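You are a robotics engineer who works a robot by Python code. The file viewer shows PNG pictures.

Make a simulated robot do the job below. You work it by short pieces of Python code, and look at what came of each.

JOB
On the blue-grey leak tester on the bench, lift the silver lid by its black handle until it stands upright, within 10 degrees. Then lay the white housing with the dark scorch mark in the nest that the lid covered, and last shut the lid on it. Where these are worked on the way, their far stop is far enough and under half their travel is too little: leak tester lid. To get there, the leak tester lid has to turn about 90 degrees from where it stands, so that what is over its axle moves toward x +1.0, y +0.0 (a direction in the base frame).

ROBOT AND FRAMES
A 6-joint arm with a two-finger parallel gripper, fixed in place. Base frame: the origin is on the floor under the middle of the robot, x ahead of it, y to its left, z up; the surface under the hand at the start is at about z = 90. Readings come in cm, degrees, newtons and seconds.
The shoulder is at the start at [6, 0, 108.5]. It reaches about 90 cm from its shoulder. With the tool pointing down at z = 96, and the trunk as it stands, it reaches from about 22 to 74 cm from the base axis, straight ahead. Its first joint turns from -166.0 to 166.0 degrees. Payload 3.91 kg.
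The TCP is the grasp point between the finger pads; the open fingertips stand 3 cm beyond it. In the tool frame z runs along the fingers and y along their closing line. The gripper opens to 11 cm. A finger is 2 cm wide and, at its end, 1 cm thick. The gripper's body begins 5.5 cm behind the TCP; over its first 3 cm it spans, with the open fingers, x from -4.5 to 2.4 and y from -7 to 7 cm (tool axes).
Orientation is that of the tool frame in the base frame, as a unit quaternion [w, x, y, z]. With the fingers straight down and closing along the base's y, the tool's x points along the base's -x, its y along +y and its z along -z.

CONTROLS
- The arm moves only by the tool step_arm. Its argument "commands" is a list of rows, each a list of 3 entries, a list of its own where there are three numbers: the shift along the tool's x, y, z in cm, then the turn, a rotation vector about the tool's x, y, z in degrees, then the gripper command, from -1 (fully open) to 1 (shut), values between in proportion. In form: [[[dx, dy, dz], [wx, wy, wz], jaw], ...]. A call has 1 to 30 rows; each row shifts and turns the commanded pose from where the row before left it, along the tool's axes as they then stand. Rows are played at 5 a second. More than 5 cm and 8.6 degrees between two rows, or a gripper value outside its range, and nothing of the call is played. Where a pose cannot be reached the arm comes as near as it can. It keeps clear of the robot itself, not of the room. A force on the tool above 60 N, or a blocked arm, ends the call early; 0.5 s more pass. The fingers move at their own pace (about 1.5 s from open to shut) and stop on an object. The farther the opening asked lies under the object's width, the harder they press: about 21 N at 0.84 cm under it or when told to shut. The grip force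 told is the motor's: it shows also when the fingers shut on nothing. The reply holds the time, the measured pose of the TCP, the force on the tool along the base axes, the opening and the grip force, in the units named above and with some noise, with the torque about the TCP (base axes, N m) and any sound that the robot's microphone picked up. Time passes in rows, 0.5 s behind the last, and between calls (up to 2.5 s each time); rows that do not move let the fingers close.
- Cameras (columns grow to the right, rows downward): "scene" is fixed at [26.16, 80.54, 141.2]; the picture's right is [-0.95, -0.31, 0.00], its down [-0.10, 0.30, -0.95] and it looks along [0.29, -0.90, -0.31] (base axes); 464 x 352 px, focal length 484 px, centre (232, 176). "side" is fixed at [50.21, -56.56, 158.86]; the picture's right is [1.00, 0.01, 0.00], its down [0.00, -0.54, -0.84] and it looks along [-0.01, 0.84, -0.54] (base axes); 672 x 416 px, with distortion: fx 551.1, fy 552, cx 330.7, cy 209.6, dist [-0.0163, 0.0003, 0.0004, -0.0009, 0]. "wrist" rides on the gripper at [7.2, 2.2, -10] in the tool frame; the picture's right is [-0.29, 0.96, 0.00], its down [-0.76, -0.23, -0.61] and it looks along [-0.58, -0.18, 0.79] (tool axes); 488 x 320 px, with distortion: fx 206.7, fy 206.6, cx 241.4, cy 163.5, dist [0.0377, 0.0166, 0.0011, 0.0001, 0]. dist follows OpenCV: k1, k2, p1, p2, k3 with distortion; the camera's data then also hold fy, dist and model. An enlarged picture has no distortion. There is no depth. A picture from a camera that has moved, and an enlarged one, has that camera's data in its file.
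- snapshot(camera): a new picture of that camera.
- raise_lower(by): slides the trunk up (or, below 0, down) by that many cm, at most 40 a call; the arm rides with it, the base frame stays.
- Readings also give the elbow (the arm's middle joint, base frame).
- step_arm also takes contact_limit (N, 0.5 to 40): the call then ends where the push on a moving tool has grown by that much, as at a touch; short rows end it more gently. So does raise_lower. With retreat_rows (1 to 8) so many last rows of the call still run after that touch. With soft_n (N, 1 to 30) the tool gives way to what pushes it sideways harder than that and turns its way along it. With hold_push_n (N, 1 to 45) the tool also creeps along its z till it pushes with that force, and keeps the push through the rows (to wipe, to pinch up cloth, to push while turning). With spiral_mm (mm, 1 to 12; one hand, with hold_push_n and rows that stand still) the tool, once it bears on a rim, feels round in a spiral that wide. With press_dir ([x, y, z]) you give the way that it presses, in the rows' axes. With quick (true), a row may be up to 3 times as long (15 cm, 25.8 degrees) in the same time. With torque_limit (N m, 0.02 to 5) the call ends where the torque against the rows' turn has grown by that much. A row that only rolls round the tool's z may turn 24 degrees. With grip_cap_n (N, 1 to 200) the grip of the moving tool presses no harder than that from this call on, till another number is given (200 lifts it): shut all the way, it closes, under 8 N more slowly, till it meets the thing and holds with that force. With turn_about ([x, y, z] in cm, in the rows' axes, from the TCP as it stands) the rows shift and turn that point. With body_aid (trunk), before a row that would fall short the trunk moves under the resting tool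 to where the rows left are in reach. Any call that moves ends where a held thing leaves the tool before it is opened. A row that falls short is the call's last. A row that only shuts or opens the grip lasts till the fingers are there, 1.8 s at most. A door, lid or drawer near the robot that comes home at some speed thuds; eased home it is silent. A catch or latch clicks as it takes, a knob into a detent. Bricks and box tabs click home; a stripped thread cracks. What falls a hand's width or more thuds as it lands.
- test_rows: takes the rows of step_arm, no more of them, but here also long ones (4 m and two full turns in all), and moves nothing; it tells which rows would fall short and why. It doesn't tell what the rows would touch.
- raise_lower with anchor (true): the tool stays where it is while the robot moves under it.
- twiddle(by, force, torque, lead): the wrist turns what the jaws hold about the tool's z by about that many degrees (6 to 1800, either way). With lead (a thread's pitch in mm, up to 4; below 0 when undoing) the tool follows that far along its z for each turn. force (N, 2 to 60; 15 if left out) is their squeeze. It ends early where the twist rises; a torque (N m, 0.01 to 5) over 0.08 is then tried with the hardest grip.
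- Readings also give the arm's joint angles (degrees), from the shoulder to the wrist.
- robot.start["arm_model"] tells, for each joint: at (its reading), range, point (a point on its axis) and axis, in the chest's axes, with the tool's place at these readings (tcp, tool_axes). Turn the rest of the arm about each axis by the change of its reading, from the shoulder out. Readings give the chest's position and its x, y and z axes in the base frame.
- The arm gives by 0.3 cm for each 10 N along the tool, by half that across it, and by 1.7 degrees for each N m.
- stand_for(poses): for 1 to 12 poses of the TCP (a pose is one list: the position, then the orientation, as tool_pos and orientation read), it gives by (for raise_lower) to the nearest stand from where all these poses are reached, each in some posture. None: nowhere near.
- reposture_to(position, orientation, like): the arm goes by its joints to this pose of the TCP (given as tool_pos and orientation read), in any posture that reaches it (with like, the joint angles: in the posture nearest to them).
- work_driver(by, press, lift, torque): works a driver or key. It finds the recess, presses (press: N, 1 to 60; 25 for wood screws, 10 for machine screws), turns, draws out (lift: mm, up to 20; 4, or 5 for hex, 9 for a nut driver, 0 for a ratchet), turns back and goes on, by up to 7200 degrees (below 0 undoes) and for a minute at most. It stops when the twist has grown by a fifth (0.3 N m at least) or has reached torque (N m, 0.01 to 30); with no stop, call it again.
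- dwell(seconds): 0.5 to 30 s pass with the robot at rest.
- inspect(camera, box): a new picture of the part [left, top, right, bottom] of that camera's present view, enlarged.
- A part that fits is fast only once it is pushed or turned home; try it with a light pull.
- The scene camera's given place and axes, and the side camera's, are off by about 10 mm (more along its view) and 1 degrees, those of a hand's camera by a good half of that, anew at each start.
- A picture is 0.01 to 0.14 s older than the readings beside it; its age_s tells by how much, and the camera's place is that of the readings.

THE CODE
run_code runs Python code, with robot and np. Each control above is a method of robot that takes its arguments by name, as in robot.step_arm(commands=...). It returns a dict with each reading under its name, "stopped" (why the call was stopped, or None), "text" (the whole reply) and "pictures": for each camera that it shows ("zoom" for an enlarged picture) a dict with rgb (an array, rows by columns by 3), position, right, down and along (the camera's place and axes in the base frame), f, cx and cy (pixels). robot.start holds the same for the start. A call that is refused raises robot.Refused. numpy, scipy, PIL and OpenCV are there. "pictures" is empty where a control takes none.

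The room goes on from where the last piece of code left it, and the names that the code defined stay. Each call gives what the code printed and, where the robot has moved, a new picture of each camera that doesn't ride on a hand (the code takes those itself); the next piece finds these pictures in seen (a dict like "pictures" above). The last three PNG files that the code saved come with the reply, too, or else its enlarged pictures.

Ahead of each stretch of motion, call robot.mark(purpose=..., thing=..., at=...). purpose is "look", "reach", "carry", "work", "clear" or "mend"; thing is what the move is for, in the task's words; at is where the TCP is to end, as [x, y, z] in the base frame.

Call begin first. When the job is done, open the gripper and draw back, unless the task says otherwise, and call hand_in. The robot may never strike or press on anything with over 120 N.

Request:
begin()

```text
The code runs in /workdir/runs/start0.
clock: 0.0
tool_pos: [29.71, 13.42, 130.81]
orientation: [0.0, 0.0, 1.0, 0.0]
wrist_force: [0.8, 0.2, -0.3]
torque: [0.04, 0.0, 0.01]
opening: 11.0
grip_force: 0.0
joint angles: [-29.5, -4.6, 0.0, 77.8, 0.0, 106.7, 29.5]
elbow: [0.57, -2.84, 144.41]
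trunk travel left (down, up): [-52.5, 6.5]
chest position: [0.09, -0.01, 108.45]
chest axes: [[1.0, 0.0, 0.0], [0.0, 1.0, -0.0006], [0.0, 0.0006, 1.0]]
at 0 s; pictures: scene, side
```

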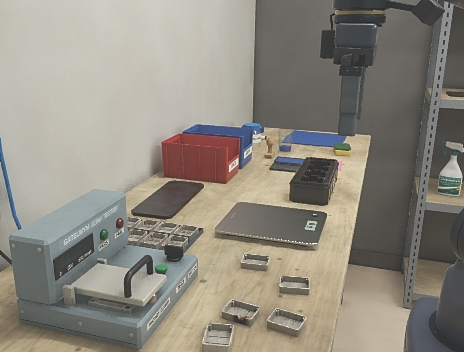

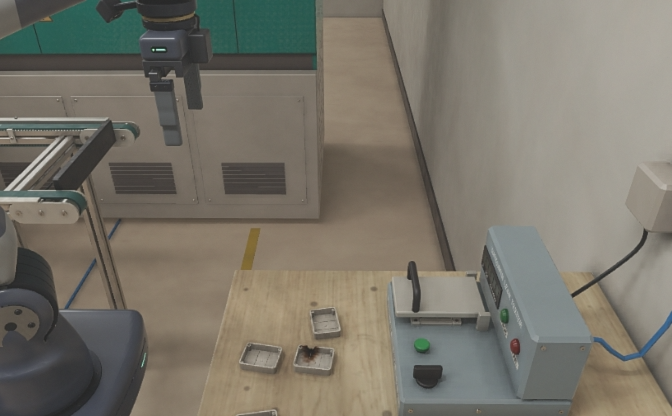

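```python
import numpy as np
from PIL import Image
print({k:v for k,v in robot.start.items() if k not in('pictures',)})
def save(p,name):
    Image.fromarray(np.asarray(p['rgb']).astype(np.uint8)).save(name)
r=robot.inspect(camera='side',box=[370,230,530,350]); A=r['pictures']['zoom']; save(A,'a.png')
print({k:v for k,v in A.items() if k!='rgb'},A['rgb'].shape)
r=robot.inspect(camera='scene',box=[50,225,210,345]); B=r['pictures']['zoom']; save(B,'b.png')
print({k:v for k,v in B.items() if k!='rgb'},B['rgb'].shape)
r=robot.snapshot(camera='wrist'); W=r['pictures']['wrist']; save(W,'w.png')
print({k:v for k,v in W.items() if k!='rgb'})
```

```text
{'stopped': None, 'text': 'clock: 0.0\ntool_pos: [29.71, 13.42, 130.81]\norientation: [0.0, 0.0, 1.0, 0.0]\nwrist_force: [0.8, 0.2, -0.3]\ntorque: [0.04, 0.0, 0.01]\nopening: 11.0\ngrip_force: 0.0\njoint angles: [-29.5, -4.6, 0.0, 77.8, 0.0, 106.7, 29.5]\nelbow: [0.57, -2.84, 144.41]\ntrunk travel left (down, up): [-52.5, 6.5]\nchest position: [0.09, -0.01, 108.45]\nchest axes: [[1.0, 0.0, 0.0], [0.0, 1.0, -0.0006], [0.0, 0.0006, 1.0]]', 'clock': 0.0, 'tool_pos': [29.71, 13.42, 130.81], 'orientation': [0.0, 0.0, 1.0, 0.0], 'wrist_force': [0.8, 0.2, -0.3], 'torque': [0.04, 0.0, 0.01], 'opening': 11.0, 'grip_force': 0.0, 'joint angles': [-29.5, -4.6, 0.0, 77.8, 0.0, 106.7, 29.5], 'elbow': [0.57, -2.84, 144.41], 'trunk travel left (down, up)': [-52.5, 6.5], 'chest position': [0.09, -0.01, 108.45], 'chest axes': [[1.0, 0.0, 0.0], [0.0, 1.0, -0.0006], [0.0, 0.0006, 1.0]], 'arm_model': {'at': [-29.46, -4.56, 0.0, 77.81, 0.0, 106.74, 29.46], 'range': [[-164.0, 164.0], [-84.0, 118.0], [0.0, 0.0], [2.0, 152.0], [-164.0, 164.0], [-115.0, 115.0], [-172.0, 172.0]], 'point': [[6.0, -0.05, -16.55], [6.0, -0.06, 0.02], [5.25, -0.5, 10.9], [0.88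, -2.98, 36.06], [10.6, 2.51, 36.29], [29.65, 13.27, 42.88], [29.65, 13.27, 35.88]], 'axis': [[0.0, 0.0006, -1.0], [-0.4918, 0.8707, 0.0005], [0.0, 0.0, 0.0], [-0.4918, 0.8707, 0.0005], [0.8338, 0.4708, 0.2884], [-0.4918, 0.8707, 0.0005], [0.0, 0.0006, -1.0]], 'slides': [False, False, False, False, False, False, False], 'tcp': [29.65, 13.28, 22.38], 'tool_axes': [[-1.0, 0.0, 0.0], [0.0, 1.0, 0.0006], [0.0, 0.0006, -1.0]]}}
{'position': array([ 50.21, -56.56, 158.86]), 'right': array([1.    , 0.0073, 0.    ]), 'down': array([ 0.0039, -0.5418, -0.8405]), 'along': array([-0.0061,  0.8405, -0.5418]), 'f': 1906.2, 'cx': -78.1, 'cy': -70.7, 'age_s': 0.107} (416, 672, 3)
{'position': array([ 26.16,  80.54, 141.2 ]), 'right': array([-0.9509, -0.3095,  0.    ]), 'down': array([-0.0968,  0.2975, -0.9498]), 'along': array([ 0.2939, -0.9032, -0.3129]), 'f': 1402.3, 'cx': 527.8, 'cy': -140.1, 'age_s': 0.126} (352, 464, 3)
{'position': array([ 22.45,  15.74, 140.8 ]), 'right': array([2.889e-01, 9.574e-01, 1.000e-04]), 'down': array([ 0.7599, -0.2294,  0.6082]), 'along': array([ 0.5822, -0.1756, -0.7938]), 'f': 206.7, 'cx': 241.4, 'cy': 163.5, 'fy': 206.6, 'dist': array([0.0377, 0.0166, 0.0011, 0.0001, 0.    ]), 'model': 'radial', 'age_s': 0.138}
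at 0 s; pictures: a.png, b.png, w.png
```

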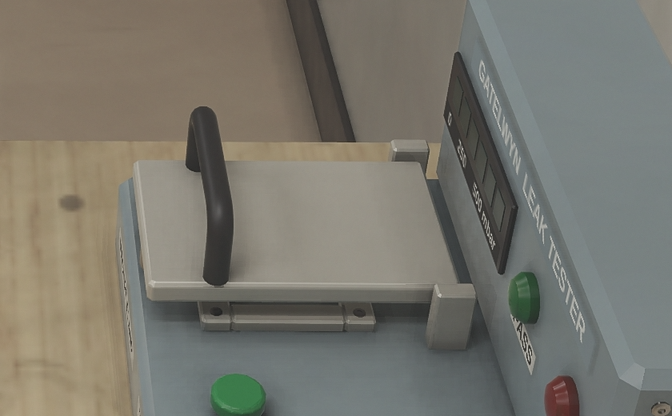

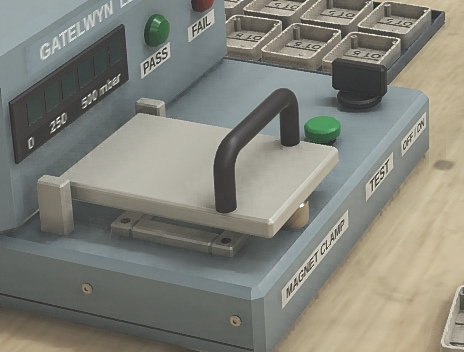

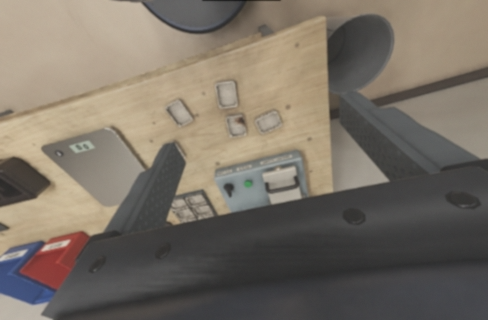

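```python
r=robot.inspect(camera='side',box=[230,295,360,385]); C=r['pictures']['zoom']; save(C,'c.png')
print({k:v for k,v in C.items() if k!='rgb'},C['rgb'].shape)
r=robot.inspect(camera='scene',box=[190,250,325,352]); D=r['pictures']['zoom']; save(D,'d.png')
print({k:v for k,v in D.items() if k!='rgb'},D['rgb'].shape)
r=robot.inspect(camera='wrist',box=[150,65,345,215]); E=r['pictures']['zoom']; save(E,'e.png')
print({k:v for k,v in E.items() if k!='rgb'},E['rgb'].shape)
for k,p in robot.start['pictures'].items(): print(k,{a:b for a,b in p.items() if a!='rgb'})
```

```text
{'position': array([ 50.21, -56.56, 158.86]), 'right': array([1.    , 0.0073, 0.    ]), 'down': array([ 0.0039, -0.5418, -0.8405]), 'along': array([-0.0061,  0.8405, -0.5418]), 'f': 2545.6, 'cx': 500.8, 'cy': -394.0, 'age_s': 0.107} (416, 672, 3)
{'position': array([ 26.16,  80.54, 141.2 ]), 'right': array([-0.9509, -0.3095,  0.    ]), 'down': array([-0.0968,  0.2975, -0.9498]), 'along': array([ 0.2939, -0.9032, -0.3129]), 'f': 1662.0, 'cx': 144.4, 'cy': -252.9, 'age_s': 0.126} (352, 464, 3)
{'position': array([ 22.45,  15.74, 140.8 ]), 'right': array([2.889e-01, 9.574e-01, 1.000e-04]), 'down': array([ 0.7599, -0.2294,  0.6082]), 'along': array([ 0.5822, -0.1756, -0.7938]), 'f': 444.8, 'cx': 231.1, 'cy': 210.4, 'age_s': 0.138} (321, 488, 3)
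scene {'position': array([ 26.16,  80.54, 141.2 ]), 'right': array([-0.9509, -0.3095,  0.    ]), 'down': array([-0.0968,  0.2975, -0.9498]), 'along': array([ 0.2939, -0.9032, -0.3129]), 'f': 483.6, 'cx': 232.0, 'cy': 176.0, 'age_s': 0.126}
wrist {'position': array([ 22.45,  15.74, 140.8 ]), 'right': array([2.889e-01, 9.574e-01, 1.000e-04]), 'down': array([ 0.7599, -0.2294,  0.6082]), 'along': array([ 0.5822, -0.1756, -0.7938]), 'f': 206.7, 'cx': 241.4, 'cy': 163.5, 'fy': 206.6, 'dist': array([0.0377, 0.0166, 0.0011, 0.0001, 0.    ]), 'model': 'radial', 'age_s': 0.138}
side {'position': array([ 50.21, -56.56, 158.86]), 'right': array([1.    , 0.0073, 0.    ]), 'down': array([ 0.0039, -0.5418, -0.8405]), 'along': array([-0.0061,  0.8405, -0.5418]), 'f': 551.1, 'cx': 330.7, 'cy': 209.6, 'fy': 552.0, 'dist': array([-0.0163,  0.0003,  0.0004, -0.0009,  0.    ]), 'model': 'radial', 'age_s': 0.107}
at 0 s; pictures: c.png, d.png, e.png
```

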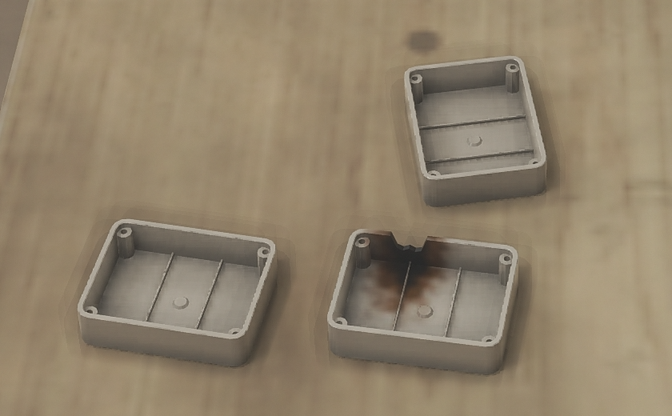

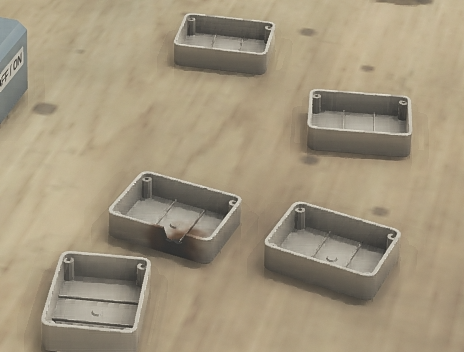

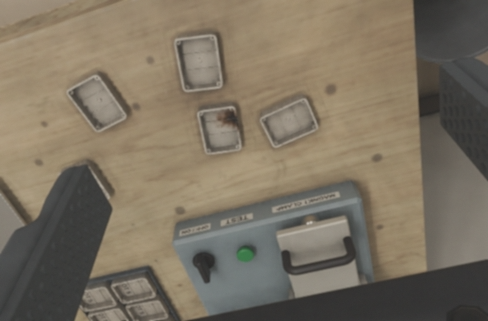

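```python
def zoom(cam,box,name=None,up=2):
    p=robot.inspect(camera=cam,box=box)['pictures']['zoom']
    if name:
        im=Image.fromarray(np.asarray(p['rgb']).astype(np.uint8)); im=im.resize((im.width*up,im.height*up),Image.LANCZOS); im.save(name)
    p=dict(p); p['up']=up
    return p
A2=zoom('side',[382,255,512,335],'a2.png')
B2=zoom('scene',[58,242,175,330],'b2.png')
E2=zoom('wrist',[205,140,315,212],'e2.png')
for p in (A2,B2,E2): print({k:v for k,v in p.items() if k!='rgb'},p['rgb'].shape)
```

```text
{'position': array([ 50.21, -56.56, 158.86]), 'right': array([1.    , 0.0073, 0.    ]), 'down': array([ 0.0039, -0.5418, -0.8405]), 'along': array([-0.0061,  0.8405, -0.5418]), 'f': 2835.8, 'cx': -264.3, 'cy': -231.8, 'age_s': 0.107, 'up': 2} (416, 672, 3)
{'position': array([ 26.16,  80.54, 141.2 ]), 'right': array([-0.9509, -0.3095,  0.    ]), 'down': array([-0.0968,  0.2975, -0.9498]), 'along': array([ 0.2939, -0.9032, -0.3129]), 'f': 1917.7, 'cx': 690.1, 'cy': -260.2, 'age_s': 0.126, 'up': 2} (352, 464, 3)
{'position': array([ 22.45,  15.74, 140.8 ]), 'right': array([2.889e-01, 9.574e-01, 1.000e-04]), 'down': array([ 0.7599, -0.2294,  0.6082]), 'along': array([ 0.5822, -0.1756, -0.7938]), 'f': 920.2, 'cx': 161.9, 'cy': 105.0, 'age_s': 0.138, 'up': 2} (321, 488, 3)
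at 0 s; pictures: a2.png, b2.png, e2.png
```

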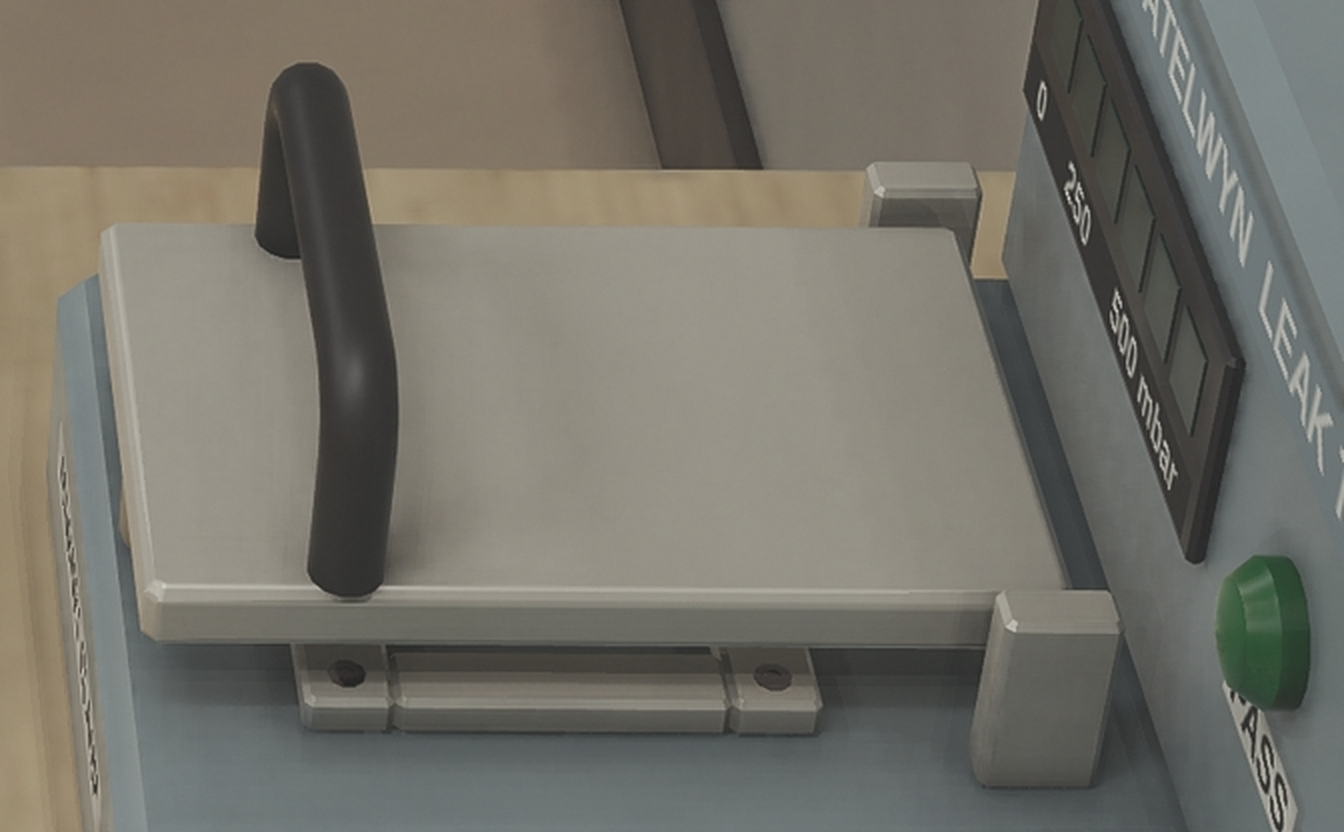

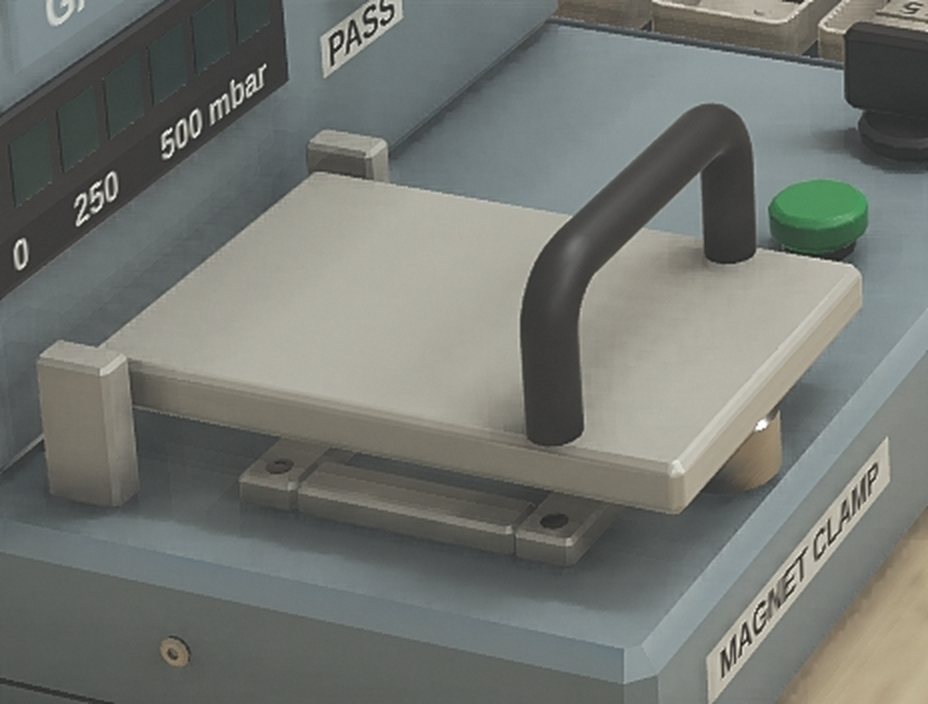

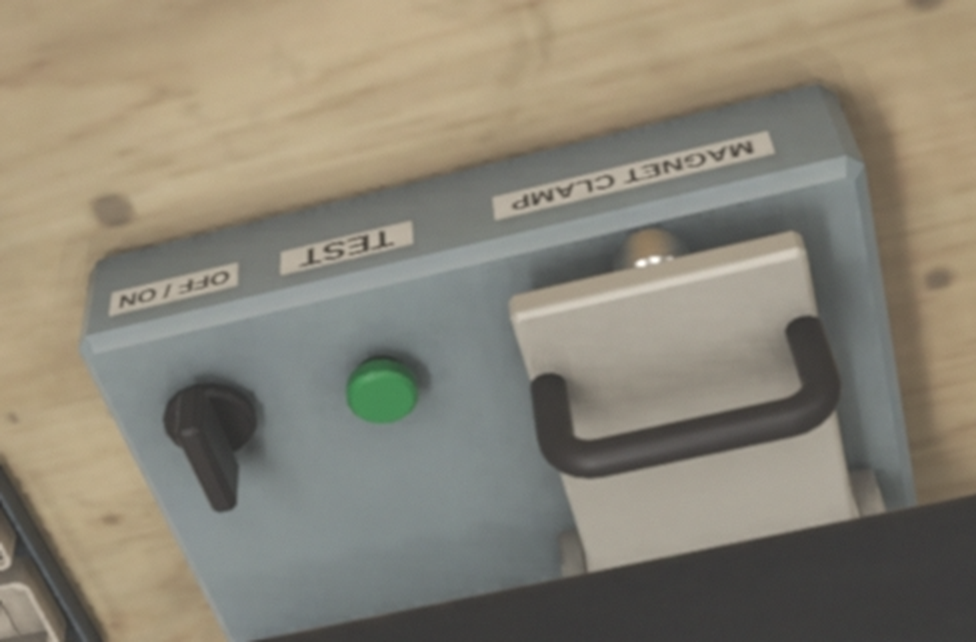

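```python
F1=zoom('side',[120,70,240,150],'f1.png')
F2=zoom('scene',[305,70,405,146],'f2.png')
E3=zoom('wrist',[160,70,300,162],'e3.png')
for p in (F1,F2,E3): print({k:v for k,v in p.items() if k!='rgb'},p['rgb'].shape)
```

```text
{'position': array([ 50.21, -56.56, 158.86]), 'right': array([1.    , 0.0073, 0.    ]), 'down': array([ 0.0039, -0.5418, -0.8405]), 'along': array([-0.0061,  0.8405, -0.5418]), 'f': 2854.3, 'cx': 1117.9, 'cy': 724.1, 'age_s': 0.107, 'up': 2} (416, 672, 3)
{'position': array([ 26.16,  80.54, 141.2 ]), 'right': array([-0.9509, -0.3095,  0.    ]), 'down': array([-0.0968,  0.2975, -0.9498]), 'along': array([ 0.2939, -0.9032, -0.3129]), 'f': 2239.6, 'cx': -337.7, 'cy': 490.9, 'age_s': 0.126, 'up': 2} (352, 464, 3)
{'position': array([ 22.45,  15.74, 140.8 ]), 'right': array([2.889e-01, 9.574e-01, 1.000e-04]), 'down': array([ 0.7599, -0.2294,  0.6082]), 'along': array([ 0.5822, -0.1756, -0.7938]), 'f': 723.7, 'cx': 283.3, 'cy': 325.7, 'age_s': 0.138, 'up': 2} (321, 488, 3)
at 0 s; pictures: f1.png, f2.png, e3.png
```

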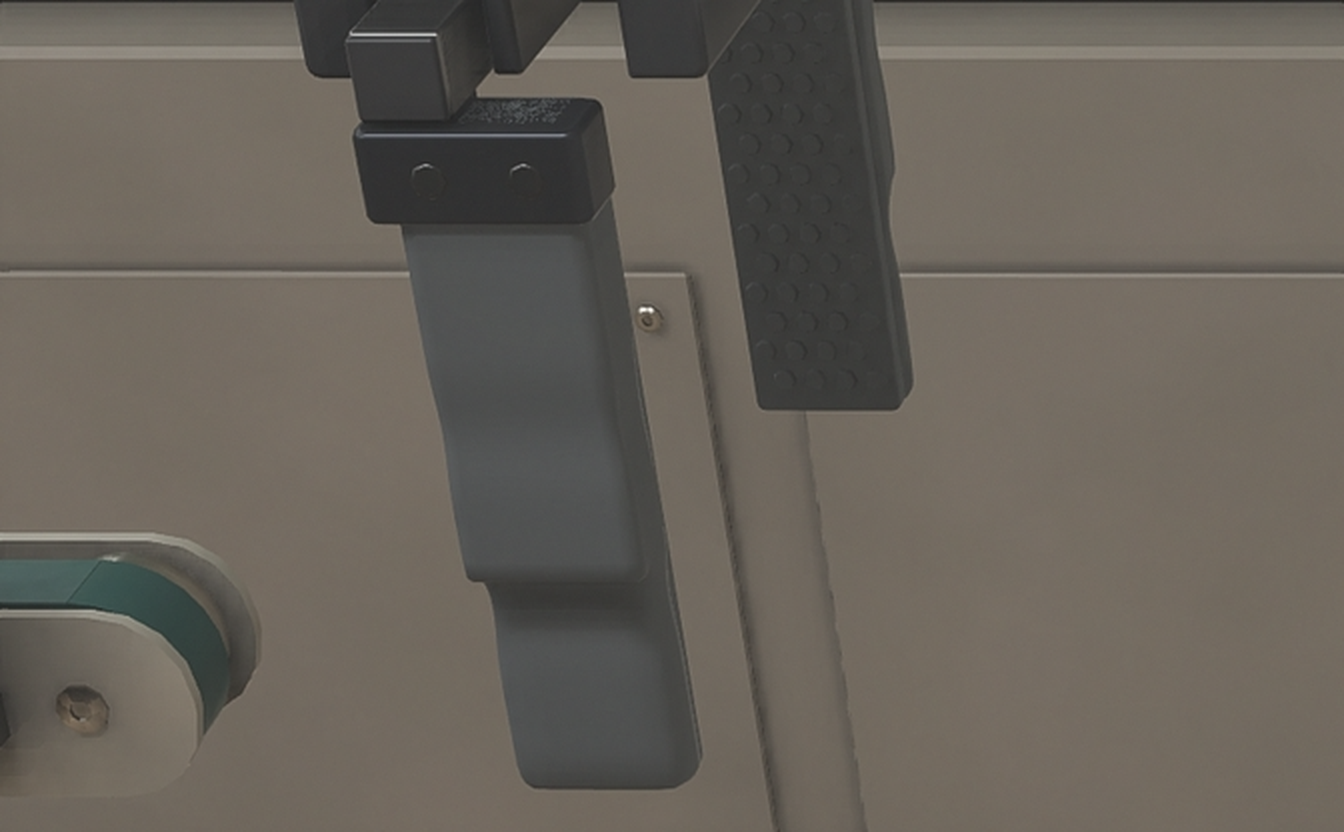

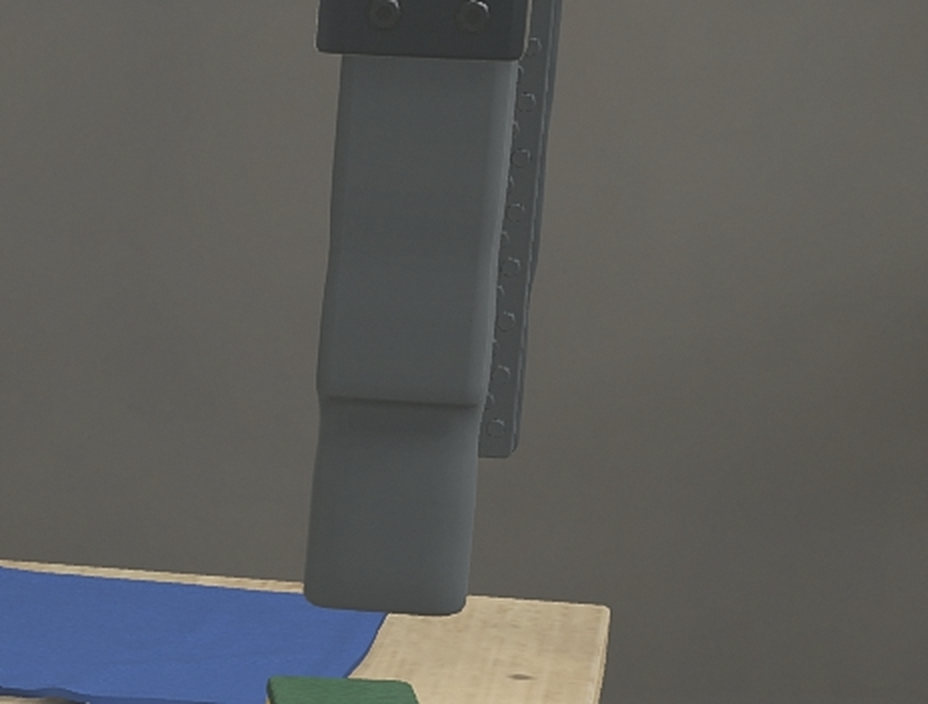

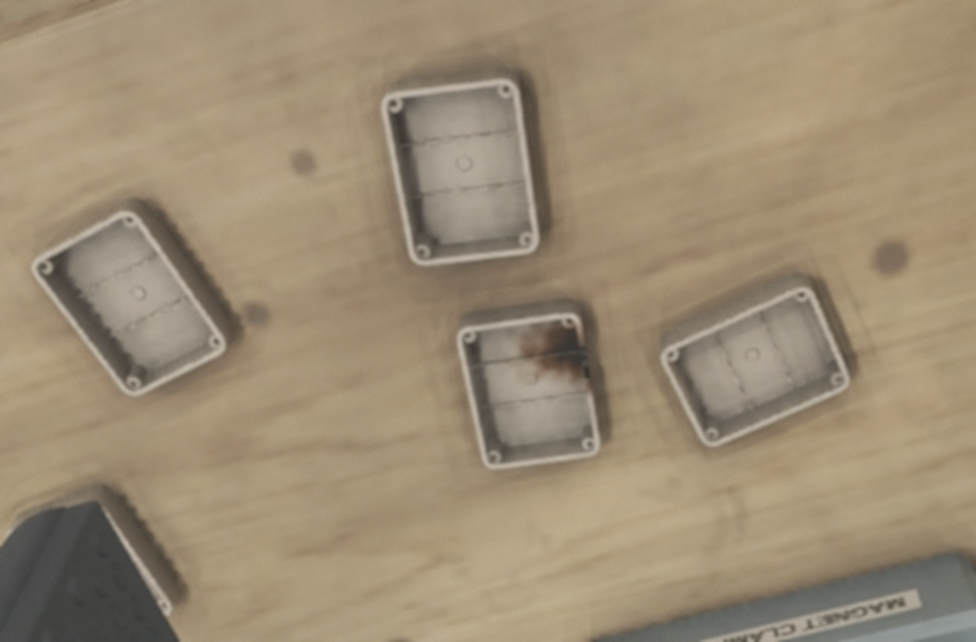

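```python
from scipy.optimize import least_squares
from scipy.spatial.transform import Rotation as Rot
def q2R(q): return Rot.from_quat([q[1],q[2],q[3],q[0]]).as_matrix()
def R2q(R):
    q=Rot.from_matrix(R).as_quat(); return [q[3],q[0],q[1],q[2]]
for p,n in ((A,'side'),(C,'side'),(A2,'side'),(F1,'side'),(B,'scene'),(D,'scene'),(B2,'scene'),(F2,'scene'),(E,'wrist'),(E2,'wrist'),(E3,'wrist')):
    p['cam']=n; p.setdefault('up',1)
CI={'side':0,'scene':1,'wrist':2}
def campose(p,cp):
    d=cp[6*CI[p['cam']]:6*CI[p['cam']]+6]
    R=np.array([p['right'],p['down'],p['along']]).T
    u,s,vt=np.linalg.svd(R); R=u@vt
    return np.array(p['position'])+R@d[:3], R@Rot.from_rotvec(np.radians(d[3:])).as_matrix()
def proj(p,X,cp):
    o,R=campose(p,cp); c=R.T@(np.array(X,float)-o)
    u=np.array([p['f']*c[0]/c[2]+p['cx'],p['f']*c[1]/c[2]+p['cy']])
    return (u+0.5)*p['up']-0.5
def ray(p,uv,cp):
    o,R=campose(p,cp); u=(np.array(uv,float)+0.5)/p['up']-0.5
    d=R@np.array([(u[0]-p['cx'])/p['f'],(u[1]-p['cy'])/p['f'],1]); return o,d/np.linalg.norm(d)
def onz(p,uv,z,cp):
    o,d=ray(p,uv,cp); return o+d*(z-o[2])/d[2]
def tri(ob,cp):
    M=np.zeros((3,3));b=np.zeros(3)
    for p,uv in ob:
        o,d=ray(p,uv,cp);P=np.eye(3)-np.outer(d,d);M+=P;b+=P@o
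    return np.linalg.solve(M,b)
obs={
'L1':[(A2,(112,226)),(B2,(676,464)),(E2,(801,251))],
'L2':[(A2,(156,584)),(B2,(854,266)),(E2,(516,316))],
'L4':[(A2,(1068,590)),(B2,(316,174))],
'Pm':[(A2,(1057,607)),(B2,(347,140))],
'Pp':[(A2,(922,177)),(B2,(82,353))],
'Hm':[(A2,(345,572)),(B2,(730,251)),(E2,(548,390))],
'Hp':[(A2,(290,238)),(B2,(555,431)),(E2,(804,332))],
'G':[(A,(238,389)),(B2,(818,201)),(E2,(382,394))],
's_pm':[(C,(362,241)),(E3,(568,321))],
's_pp':[(C,(505,256)),(E3,(589,444))],
's_mm':[(C,(341,321)),(E3,(469,336)),(D,(233,202))],
's_mp':[(C,(489,339)),(E3,(494,457)),(D,(147,178))],
'l_pm':[(C,(124,232)),(E3,(505,90))],
'l_pp':[(C,(264,252)),(E3,(526,239))],
'l_mm':[(C,(91,309)),(E3,(395,104)),(D,(392,236))],
'l_mp':[(C,(235,331)),(E3,(423,251)),(D,(300,209))],
't_pm':[(C,(416,77)),(E3,(802,295))],
't_pp':[(C,(512,67)),(E3,(839,379))],
't_mm':[(C,(434,173)),(E3,(672,355)),(D,(142,264))],
't_mp':[(C,(535,162)),(E3,(712,435)),(D,(69,258))],
'u_mm':[(E3,(44,267)),(D,(403,102))],
'u_mp':[(E3,(133,384)),(D,(316,95))],
'k1':[(C,(423,41)),(E3,(890,257))],
'k2':[(D,(380,211)),(E3,(303,162))],
'k3':[(D,(45,108)),(E2,(113,210))],
'k4':[(D,(310,159)),(E3,(257,314))],
}
known=[(F1,(830,409),[29.71,18.92,127.81],0.1),(F1,(603,789),[29.71,7.0,127.81],0.2),(F2,(384,611),[29.71,19.85,127.81],0.2),(F2,(512,458),[28.71,7.92,127.81],0.15)]
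flat=[['k1','k2','k3','k4'],['s_pm','s_pp','s_mm','s_mp','l_pm','l_pp','l_mm','l_mp','t_pm','t_pp','t_mm','t_mp','u_mm','u_mp'],['Hm','Hp','L1','L2','L4'],['Pm','Pp']]
def solve(cp0=np.zeros(18),verbose=True):
    names=list(obs)
    x0=np.concatenate([cp0]+[tri(obs[n],cp0) for n in names])
    def res(x):
        cp=x[:18];P={n:x[18+3*i:21+3*i] for i,n in enumerate(names)};r=[]
        sg=np.array([.7,.7,1.2,.7,.7,.7]*2+[.4,.4,.6,.4,.4,.4]); r+=list(cp/sg)
        for n in names:
            for p,uv in obs[n]:
                dist=np.linalg.norm(P[n]-p['position'])
                r+=list((proj(p,P[n],cp)-uv)/(p['f']*p['up'])*dist/0.06)
        for p,uv,X,s in known:
            dist=np.linalg.norm(np.array(X)-p['position'])
            r+=list((proj(p,X,cp)-uv)/(p['f']*p['up'])*dist/s)
        for g in flat:
            z=np.array([P[n][2] for n in g]); r+=list((z-z.mean())/0.05)
        return np.array(r)
    s=least_squares(res,x0,loss='soft_l1')
    cp=s.x[:18];P={n:s.x[18+3*i:21+3*i] for i,n in enumerate(names)}
    cov=np.linalg.inv(s.jac.T@s.jac); sd=np.sqrt(np.diag(cov))
    if verbose:
        print('cost',s.cost,'cp',cp.round(2).reshape(3,6))
        for i,n in enumerate(names): print(n,P[n].round(2),sd[18+3*i:21+3*i].round(2),[ (proj(p,P[n],cp)-uv).round(0).tolist() for p,uv in obs[n]])
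        for p,uv,X,_ in known: print((proj(p,X,cp)-uv).round(1))
    return cp,P
cp,P=solve()
```

```text
cost 13.877985268367741 cp [[ 0.31  0.25  0.94  0.49 -0.43 -0.05]
 [ 0.33  0.41 -0.15  0.81  0.79 -0.58]
 [-0.54  0.17  0.52 -0.03 -0.27  0.11]]
L1 [59.97 18.5  97.47] [0.4  0.39 0.41] [[-2.0, -1.0], [0.0, 1.0], [-0.0, 3.0]]
L2 [59.97  9.76 97.48] [0.4  0.38 0.41] [[-0.0, 0.0], [2.0, 1.0], [1.0, 2.0]]
L4 [74.02  9.78 97.47] [0.58 0.44 0.41] [[-2.0, 1.0], [-1.0, -1.0]]
Pm [73.63  8.91 97.96] [0.57 0.44 0.41] [[1.0, -1.0], [1.0, 1.0]]
Pp [73.66 19.32 97.96] [0.57 0.44 0.41] [[0.0, -0.0], [0.0, 0.0]]
Hm [62.98 10.06 97.51] [0.44 0.39 0.41] [[3.0, -1.0], [0.0, -0.0], [-0.0, -4.0]]
Hp [62.98 18.16 97.5 ] [0.44 0.39 0.41] [[2.0, -0.0], [-0.0, -1.0], [-0.0, -3.0]]
G [63.4   4.56 95.92] [0.45 0.41 0.43] [[-0.0, 1.0], [1.0, 1.0], [2.0, 3.0]]
s_pm [44.46  8.34 90.81] [0.25 0.36 0.49] [[-0.0, -0.0], [-0.0, 0.0]]
s_pp [49.56  7.63 90.84] [0.3  0.37 0.49] [[1.0, 1.0], [0.0, -1.0]]
s_mm [43.96  4.65 90.81] [0.24 0.36 0.48] [[-0.0, -0.0], [0.0, -0.0], [-0.0, -0.0]]
s_mp [49.05  3.9  90.82] [0.3  0.38 0.49] [[0.0, 0.0], [0.0, -1.0], [-0.0, -0.0]]
l_pm [35.95  8.72 90.8 ] [0.18 0.34 0.49] [[0.0, -1.0], [-1.0, -0.0]]
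l_pp [41.03  7.81 90.81] [0.22 0.35 0.49] [[0.0, -1.0], [-0.0, -0.0]]
l_mm [35.3   5.08 90.82] [0.18 0.35 0.48] [[-0.0, 0.0], [0.0, -0.0], [-0.0, -0.0]]
l_mp [40.38  4.17 90.82] [0.21 0.36 0.48] [[0.0, -0.0], [-0.0, -0.0], [0.0, 0.0]]
t_pm [46.   16.77 90.81] [0.26 0.36 0.49] [[-1.0, 0.0], [0.0, 1.0]]
t_pp [49.69 17.42 90.8 ] [0.3  0.37 0.49] [[0.0, -1.0], [-0.0, 0.0]]
t_mm [46.89 11.65 90.84] [0.27 0.35 0.48] [[-0.0, 0.0], [-0.0, 0.0], [-0.0, 1.0]]
t_mp [50.59 12.28 90.83] [0.31 0.36 0.48] [[-0.0, 0.0], [-0.0, -1.0], [-0.0, 0.0]]
u_mm [36.96 -9.07 90.81] [0.22 0.45 0.49] [[0.0, -0.0], [0.0, -0.0]]
u_mp [42.09 -8.18 90.81] [0.26 0.45 0.49] [[0.0, 0.0], [0.0, -0.0]]
k1 [46.09 20.2  89.54] [0.27 0.37 0.51] [[-1.0, 0.0], [0.0, 1.0]]
k2 [36.55  0.99 89.54] [0.2  0.38 0.51] [[0.0, -0.0], [0.0, 0.0]]
k3 [57.86 -3.52 89.54] [0.42 0.45 0.51] [[-0.0, -0.0], [-0.0, -1.0]]
k4 [41.31 -2.96 89.55] [0.24 0.41 0.51] [[-0.0, 0.0], [-0.0, -0.0]]
[-0.8  4.5]
[ 9.  -2.9]
[ 0.9 -5.5]
[ 0.7 -1.7]
at 0 s; pictures: none, as the robot has not moved
```

```python
T1=zoom('side',[380,215,620,416],'t1.png'); T1['cam']='side'
T2=zoom('scene',[0,180,210,352],'t2.png'); T2['cam']='scene'
G1=zoom('side',[60,0,280,150],'g1.png'); G1['cam']='side'
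def onplane(p,uv,ax,v,cp):
    o,d=ray(p,uv,cp); return o+d*(v-o[ax])/d[ax]
# bar edges in wrist and scene
for p,uv in [(E2,(700,420)),(E2,(708,458)),(E2,(704,439)),(B2,(625,167)),(B2,(660,208)),(B2,(642,188))]:
    print(uv,onplane(p,uv,0,62.98,cp).round(2))
# leg width
print(onplane(A2,(308,570),1,10.06,cp),onplane(A2,(384,570),1,10.06,cp))
# lid side thickness, post
for uv in [(600,585),(600,645),(985,786),(1092,786),(1003,628),(1119,628),(310,730),(817,732),(305,700),(820,703)]:
    print(uv,onplane(A2,uv,1,9.63,cp).round(2),onplane(A2,uv,1,8.4,cp).round(2))
```

```text
(700, 420) [ 62.98  14.46 100.39]
(708, 458) [ 62.98  14.44 101.98]
(704, 439) [ 62.98  14.45 101.2 ]
(625, 167) [ 62.98  14.66 101.91]
(660, 208) [ 62.98  13.22 100.2 ]
(642, 188) [ 62.98  13.97 101.06]
[62.35453902 10.06       97.52689688] [63.53002017 10.06       97.53813406]
(600, 585) [66.79  9.63 97.66] [66.49  8.4  98.79]
(600, 645) [66.92  9.63 96.41] [66.61  8.4  97.57]
(985, 786) [73.29  9.63 93.46] [72.86  8.4  94.68]
(1092, 786) [74.97  9.63 93.48] [74.51  8.4  94.69]
(1003, 628) [73.1   9.63 96.82] [72.68  8.4  97.98]
(1119, 628) [74.89  9.63 96.84] [74.43  8.4  97.99]
(310, 730) [62.56  9.63 94.56] [62.34  8.4  95.75]
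(817, 732) [70.51  9.63 94.6 ] [70.13  8.4  95.79]
(305, 700) [62.44  9.63 95.2 ] [62.21  8.4  96.38]
(820, 703) [70.48  9.63 95.22] [70.1  8.4 96.4]
at 0 s; pictures: t1.png, t2.png, g1.png
```

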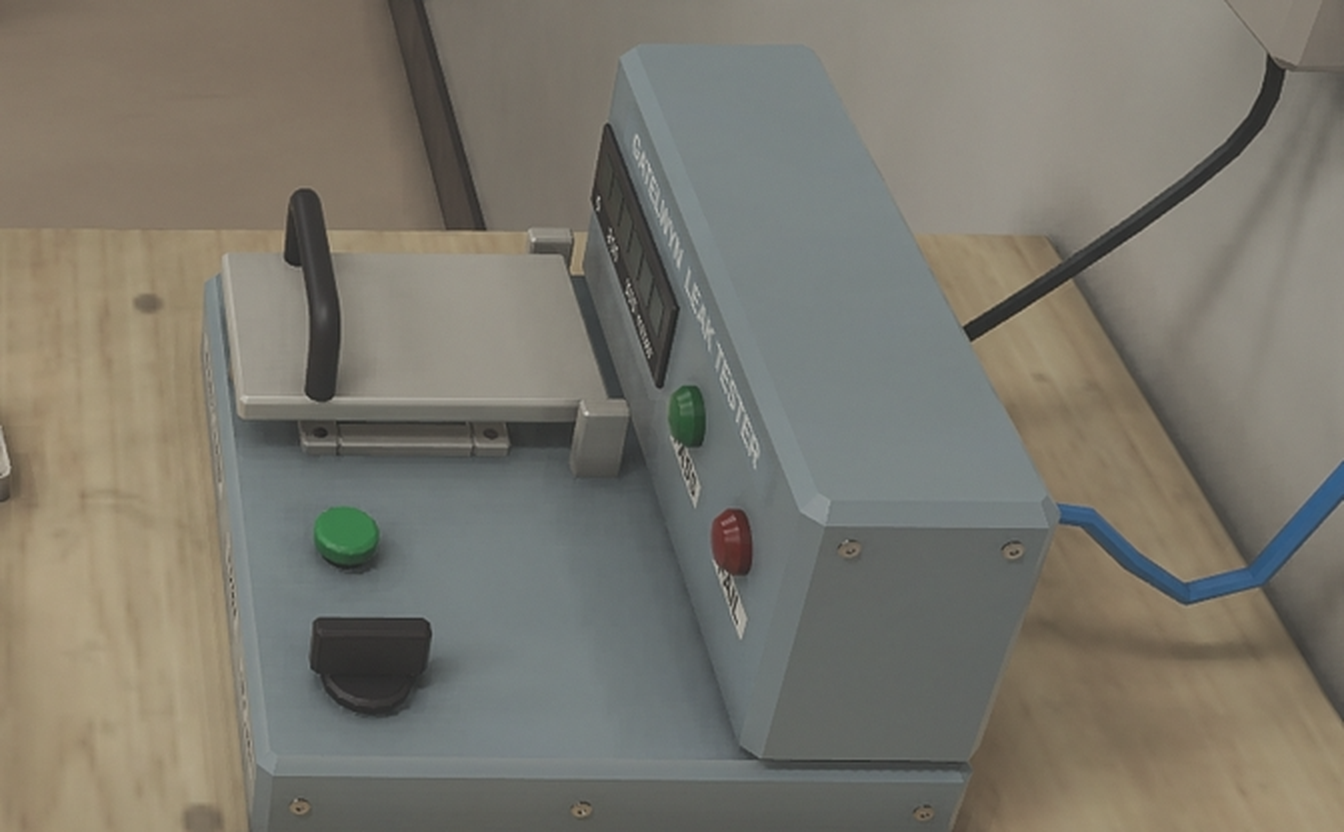

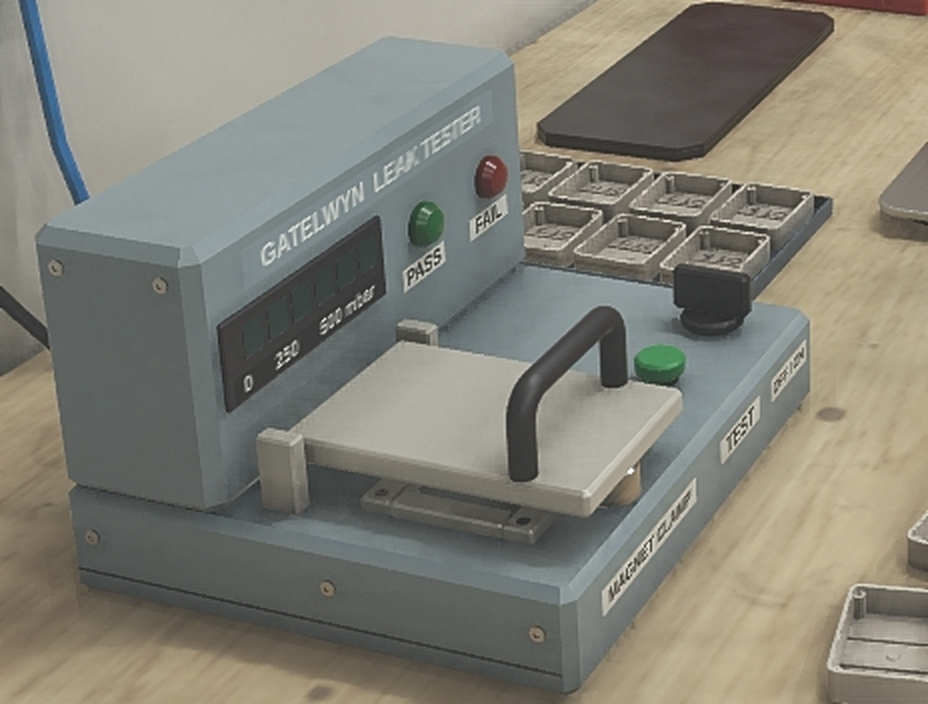

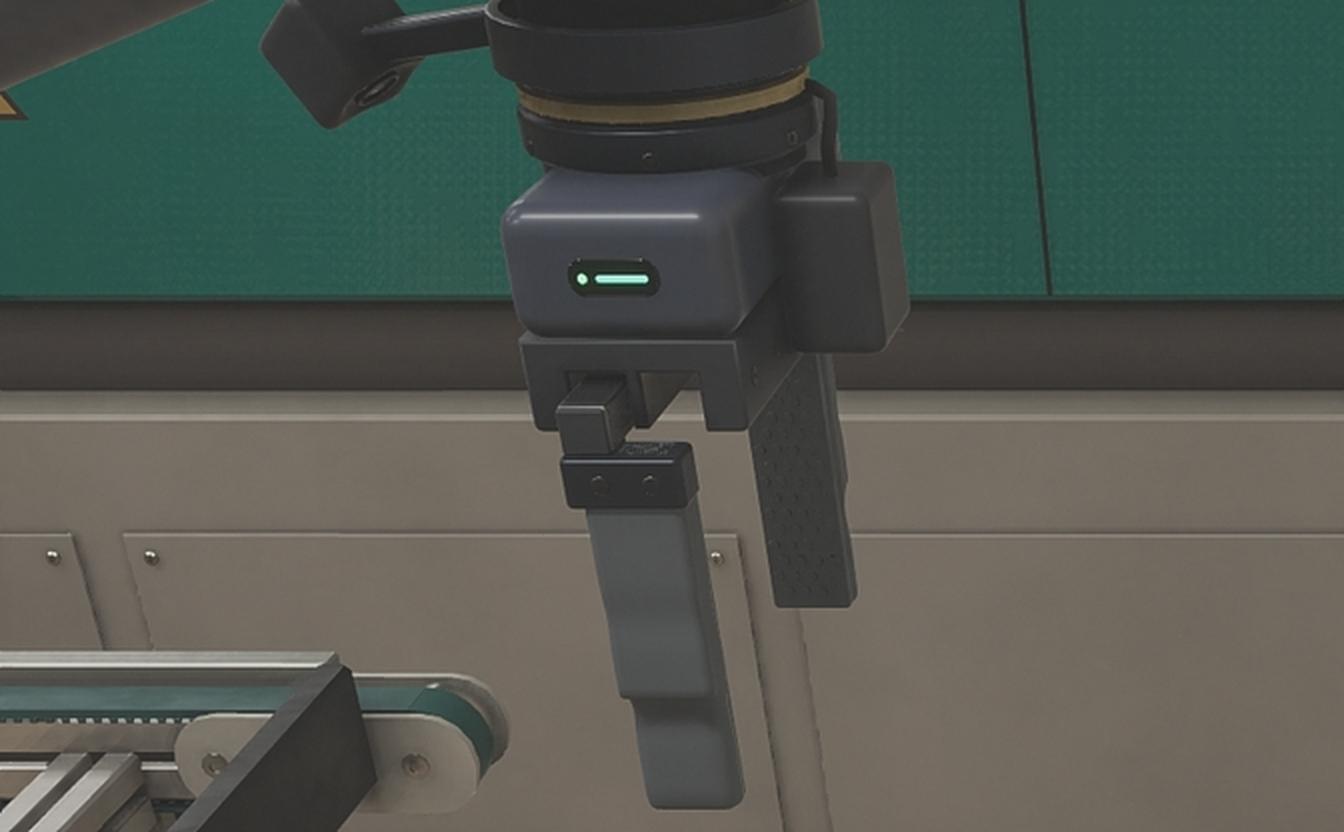

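```python
obs['Tpf']=[(T1,(638,45)),(T2,(187,247))]
obs['Tpb']=[(T1,(806,46)),(T2,(48,225))]
obs['Tmf']=[(T1,(825,496)),(T2,(497,49))]
obs['Tmb']=[(T1,(1046,498)),(T2,(390,37))]
obs['Tmf2']=[(T1,(807,514)),(T2,(513,62))]
obs['Tpf2']=[(T1,(619,60)),(T2,(197,262))]
obs['Bpf']=[(T1,(221,274)),(T2,(559,586))]
obs['Bmf']=[(T1,(271,752)),(T2,(793,307))]
flat+= [['Tpf','Tpb','Tmf','Tmb'],['Bpf','Bmf']]
cp,P=solve(cp,verbose=False)
for n in P: print(n,P[n].round(2),[ (proj(p,P[n],cp)-uv).round(0).tolist() for p,uv in obs[n]])
# hand outline
for nm,uv,y in [('box low',(888,351),11.5),('box top',(872,200),11.5),('ring R',(822,30),13.42),('ring L',(487,30),13.42),('cam low',(332,128),14),('cam L',(260,48),14),('rail',(745,430),8.5),('rail',(537,430),8.5)]:
    print(nm,(onplane(G1,uv,1,y,cp)-[29.71,13.42,130.81]).round(2))
# finger profile (right edge of outer face on x=+1 plane)
for uv in [(678,788),(702,755),(655,630),(650,585),(636,578),(610,430),(592,235),(613,200),(590,222),(586,135)]:
    print(uv,(onplane(F1,uv,0,30.71,cp)-[29.71,13.42,130.81]).round(2))
```

```text
L1 [59.83 18.35 97.59] [[-2.0, -1.0], [0.0, 1.0], [-0.0, 3.0]]
L2 [59.84  9.64 97.59] [[-1.0, 0.0], [1.0, 1.0], [0.0, 3.0]]
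L4 [73.82  9.63 97.59] [[-2.0, 1.0], [-1.0, -1.0]]
Pm [73.44  8.76 98.07] [[1.0, -1.0], [1.0, 0.0]]
Pp [73.46 19.14 98.08] [[1.0, -1.0], [1.0, 1.0]]
Hm [62.83  9.93 97.62] [[2.0, -1.0], [-0.0, -0.0], [-1.0, -4.0]]
Hp [62.83 18.01 97.62] [[2.0, -0.0], [-1.0, -0.0], [-0.0, -2.0]]
G [63.25  4.45 96.03] [[-1.0, 1.0], [1.0, 0.0], [1.0, 4.0]]
s_pm [44.37  8.25 90.94] [[-0.0, -0.0], [0.0, 0.0]]
s_pp [49.46  7.55 90.97] [[0.0, 1.0], [0.0, -1.0]]
s_mm [43.87  4.58 90.94] [[-0.0, -0.0], [0.0, 0.0], [-0.0, -0.0]]
s_mp [48.95  3.82 90.95] [[-0.0, 0.0], [0.0, -0.0], [-0.0, -0.0]]
l_pm [35.88  8.65 90.93] [[0.0, -1.0], [-1.0, -0.0]]
l_pp [40.96  7.73 90.94] [[0.0, -1.0], [-0.0, -0.0]]
l_mm [35.24  5.02 90.95] [[-0.0, 0.0], [0.0, -0.0], [-0.0, -0.0]]
l_mp [40.31  4.11 90.94] [[-0.0, -0.0], [-0.0, 0.0], [-0.0, 0.0]]
t_pm [45.9  16.66 90.95] [[-0.0, 0.0], [0.0, 0.0]]
t_pp [49.58 17.3  90.94] [[0.0, -1.0], [-0.0, -0.0]]
t_mm [46.79 11.55 90.98] [[-0.0, 1.0], [-0.0, 0.0], [-0.0, 1.0]]
t_mp [50.48 12.18 90.96] [[-0.0, 0.0], [-0.0, -1.0], [-0.0, 0.0]]
u_mm [36.88 -9.07 90.94] [[0.0, -0.0], [-0.0, -0.0]]
u_mp [41.99 -8.19 90.94] [[0.0, -0.0], [0.0, -0.0]]
k1 [45.99 20.08 89.69] [[-0.0, 1.0], [0.0, 0.0]]
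k2 [36.48  0.96 89.68] [[0.0, -0.0], [0.0, 0.0]]
k3 [57.7  -3.56 89.68] [[-0.0, -0.0], [0.0, -1.0]]
k4 [41.22 -2.98 89.69] [[-0.0, 0.0], [-0.0, -0.0]]
Tpf [ 76.06  20.37 106.76] [[-1.0, 1.0], [-1.0, -0.0]]
Tpb [ 82.78  20.37 106.74] [[-1.0, 1.0], [-1.0, -1.0]]
Tmf [ 76.17  -4.54 106.76] [[3.0, -1.0], [3.0, 2.0]]
Tmb [ 82.78  -4.67 106.75] [[-2.0, 1.0], [-1.0, -1.0]]
Tmf2 [ 75.58  -4.76 106.14] [[-0.0, 0.0], [-0.0, -0.0]]
Tpf2 [ 75.51  20.41 106.12] [[2.0, -2.0], [2.0, 1.0]]
Bpf [59.99 20.58 94.68] [[1.0, -1.0], [1.0, -0.0]]
Bmf [59.89 -4.67 94.73] [[5.0, -0.0], [5.0, 1.0]]
box low [ 4.68 -1.92  6.19]
box top [ 4.75 -1.92  9.54]
ring R [ 3.65  0.   12.72]
ring L [-3.74  0.   12.75]
cam low [-7.89  0.58 10.52]
cam L [-9.11  0.58 12.26]
rail [ 2.05 -4.92  5.38]
rail [-2.53 -4.92  5.38]
(678, 788) [ 1.   -6.87 -2.82]
(702, 755) [ 1.   -5.73 -2.92]
(655, 630) [ 1.   -6.73 -0.8 ]
(650, 585) [ 1.   -6.64 -0.27]
(636, 578) [ 1.   -7.11  0.03]
(610, 430) [ 1.   -7.15  1.9 ]
(592, 235) [ 1.   -6.61  4.07]
(613, 200) [ 1.   -5.63  4.13]
(590, 222) [ 1.   -6.61  4.22]
(586, 135) [ 1.   -6.23  5.12]
at 0 s; pictures: none, as the robot has not moved
```

```python
am=robot.start['arm_model']
def FK(q,chest=np.array([0.09,-0.01,108.45])):
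    R=np.eye(3);t=np.zeros(3)
    for i in range(7):
        a=np.array(am['axis'][i]); 
        if np.linalg.norm(a)<.5: continue
        a=a/np.linalg.norm(a);p=np.array(am['point'][i])
        Ri=Rot.from_rotvec(a*np.radians(q[i]-am['at'][i])).as_matrix()
        t=t+R@(p-Ri@p);R=R@Ri
    return chest+t+R@np.array(am['tcp']), R@np.array(am['tool_axes']).T
def IK(p,R,q0,chest=np.array([0.09,-0.01,108.45])):
    def res(q):
        pp,RR=FK(q,chest); return np.r_[pp-p,30*Rot.from_matrix(RR.T@R).as_rotvec(),1e-4*(q-q0)]
    s=least_squares(res,np.array(q0,float)); return s.x,np.linalg.norm(s.fun[:6])
def Rh(th,sg=1):
    t=np.radians(th); z=np.array([np.sin(t),0,-np.cos(t)]); x=np.array([0,sg*1.,0]); return np.array([x,np.cross(z,x),z]).T
H=np.array([73.45,14.0,97.0]); bu,bn=10.62,4.25
def bar(al):
    a=np.radians(al); return H+bu*np.array([-np.cos(a),0,np.sin(a)])+bn*np.array([np.sin(a),0,np.cos(a)])
def hp(al,th,e,sg=1):
    R=Rh(th,sg); return bar(al)-R[:,2]*(3-e),R
for zc in (108.45,114.9):
  for sg in (1,-1):
    q=np.array(am['at']);print('chest',zc,'sg',sg)
    for al,th,e in [(0,10,8),(0,30,1.2),(30,30,1.2),(60,24,1),(80,18,.7),(87,20,.5),(87,16,.5),(87,13,.5)]:
        p,R=hp(al,th,e,sg); q,er=IK(p,R,q,np.array([.09,0,zc])); print(al,th,p.round(1),q.round(0),round(er,2))
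for th in (12,15,18,21,24):
    p,R=hp(87,th,.5); print(th,robot.stand_for(poses=[list(map(float,p))+list(map(float,R2q(R)))])['text'])
```

```text
chest 108.45 sg 1
0 10 [63.7 14.  96.3] [-15.  52.   0.  63.  -3.  55. 106.] 0.0
0 30 [ 61.9  14.  102.8] [-17.  37.  -0.  81. -16.  34. 118.] 0.0
30 30 [ 65.5  14.  107.5] [-16.  38.  -0.  70. -12.  43. 113.] 0.0
60 24 [ 71.   14.  110.1] [-14.  48.  -0.  47.  -6.  61. 106.] 0.0
80 18 [ 75.1  14.  110.4] [-13.  61.  -0.  21.  -4.  80. 103.] 0.0
87 20 [ 76.3  14.  110.2] [-13.  63.  -0.  19.  -4.  78. 103.] 0.0
87 16 [ 76.4  14.  110.2] [-12.  69.  -0.   6.  -3.  89. 102.] 0.0
87 13 [ 76.6  14.  110.3] [-12.  77.   0. -10.  -3. 100. 101.] 0.44
chest 108.45 sg -1
0 10 [63.7 14.  96.3] [-15.  52.   0.  63.  -3.  55. -74.] 0.0
0 30 [ 61.9  14.  102.8] [-17.  37.   0.  81. -16.  34. -62.] 0.0
30 30 [ 65.5  14.  107.5] [-16.  38.   0.  70. -12.  43. -67.] 0.0
60 24 [ 71.   14.  110.1] [-14.  48.   0.  47.  -6.  61. -74.] 0.0
80 18 [ 75.1  14.  110.4] [-13.  61.   0.  21.  -4.  80. -77.] 0.0
87 20 [ 76.3  14.  110.2] [-13.  63.   0.  19.  -4.  79. -77.] 0.0
87 16 [ 76.4  14.  110.2] [-12.  69.   0.   6.  -3.  89. -78.] 0.0
87 13 [ 76.6  14.  110.3] [-12.  77.   0. -10.  -3. 100. -79.] 0.44
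chest 114.9 sg 1
0 10 [63.7 14.  96.3] [-15.  57.   0.  65.  -3.  48. 107.] 0.0
0 30 [ 61.9  14.  102.8] [-17.  43.   0.  84. -20.  25. 124.] 0.0
30 30 [ 65.5  14.  107.5] [-16.  43.  -0.  74. -14.  34. 116.] 0.0
60 24 [ 71.   14.  110.1] [-14.  51.  -0.  53.  -7.  53. 107.] 0.0
80 18 [ 75.1  14.  110.4] [-13.  62.  -0.  31.  -4.  70. 104.] 0.0
87 20 [ 76.3  14.  110.2] [-13.  64.  -0.  29.  -5.  68. 104.] 0.0
87 16 [ 76.4  14.  110.2] [-12.  68.  -0.  20.  -3.  77. 103.] 0.0
87 13 [ 76.6  14.  110.3] [-12.  72.  -0.  11.  -3.  84. 102.] 0.0
chest 114.9 sg -1
0 10 [63.7 14.  96.3] [-15.  57.  -0.  65.  -3.  48. -73.] 0.0
0 30 [ 61.9  14.  102.8] [-17.  43.   0.  84. -20.  25. -56.] 0.0
30 30 [ 65.5  14.  107.5] [-16.  43.   0.  74. -14.  34. -64.] 0.0
60 24 [ 71.   14.  110.1] [-14.  51.  -0.  53.  -7.  53. -73.] 0.0
80 18 [ 75.1  14.  110.4] [-13.  62.  -0.  31.  -4.  70. -76.] 0.0
87 20 [ 76.3  14.  110.2] [-13.  64.  -0.  29.  -5.  68. -76.] 0.0
87 16 [ 76.4  14.  110.2] [-12.  68.  -0.  20.  -3.  77. -77.] 0.0
87 13 [ 76.6  14.  110.3] [-12.  72.  -0.  11.  -3.  84. -78.] 0.0
12 by: None
15 by: None
18 by: None
21 by: None
24 by: None
at 0 s; pictures: scene, side
```

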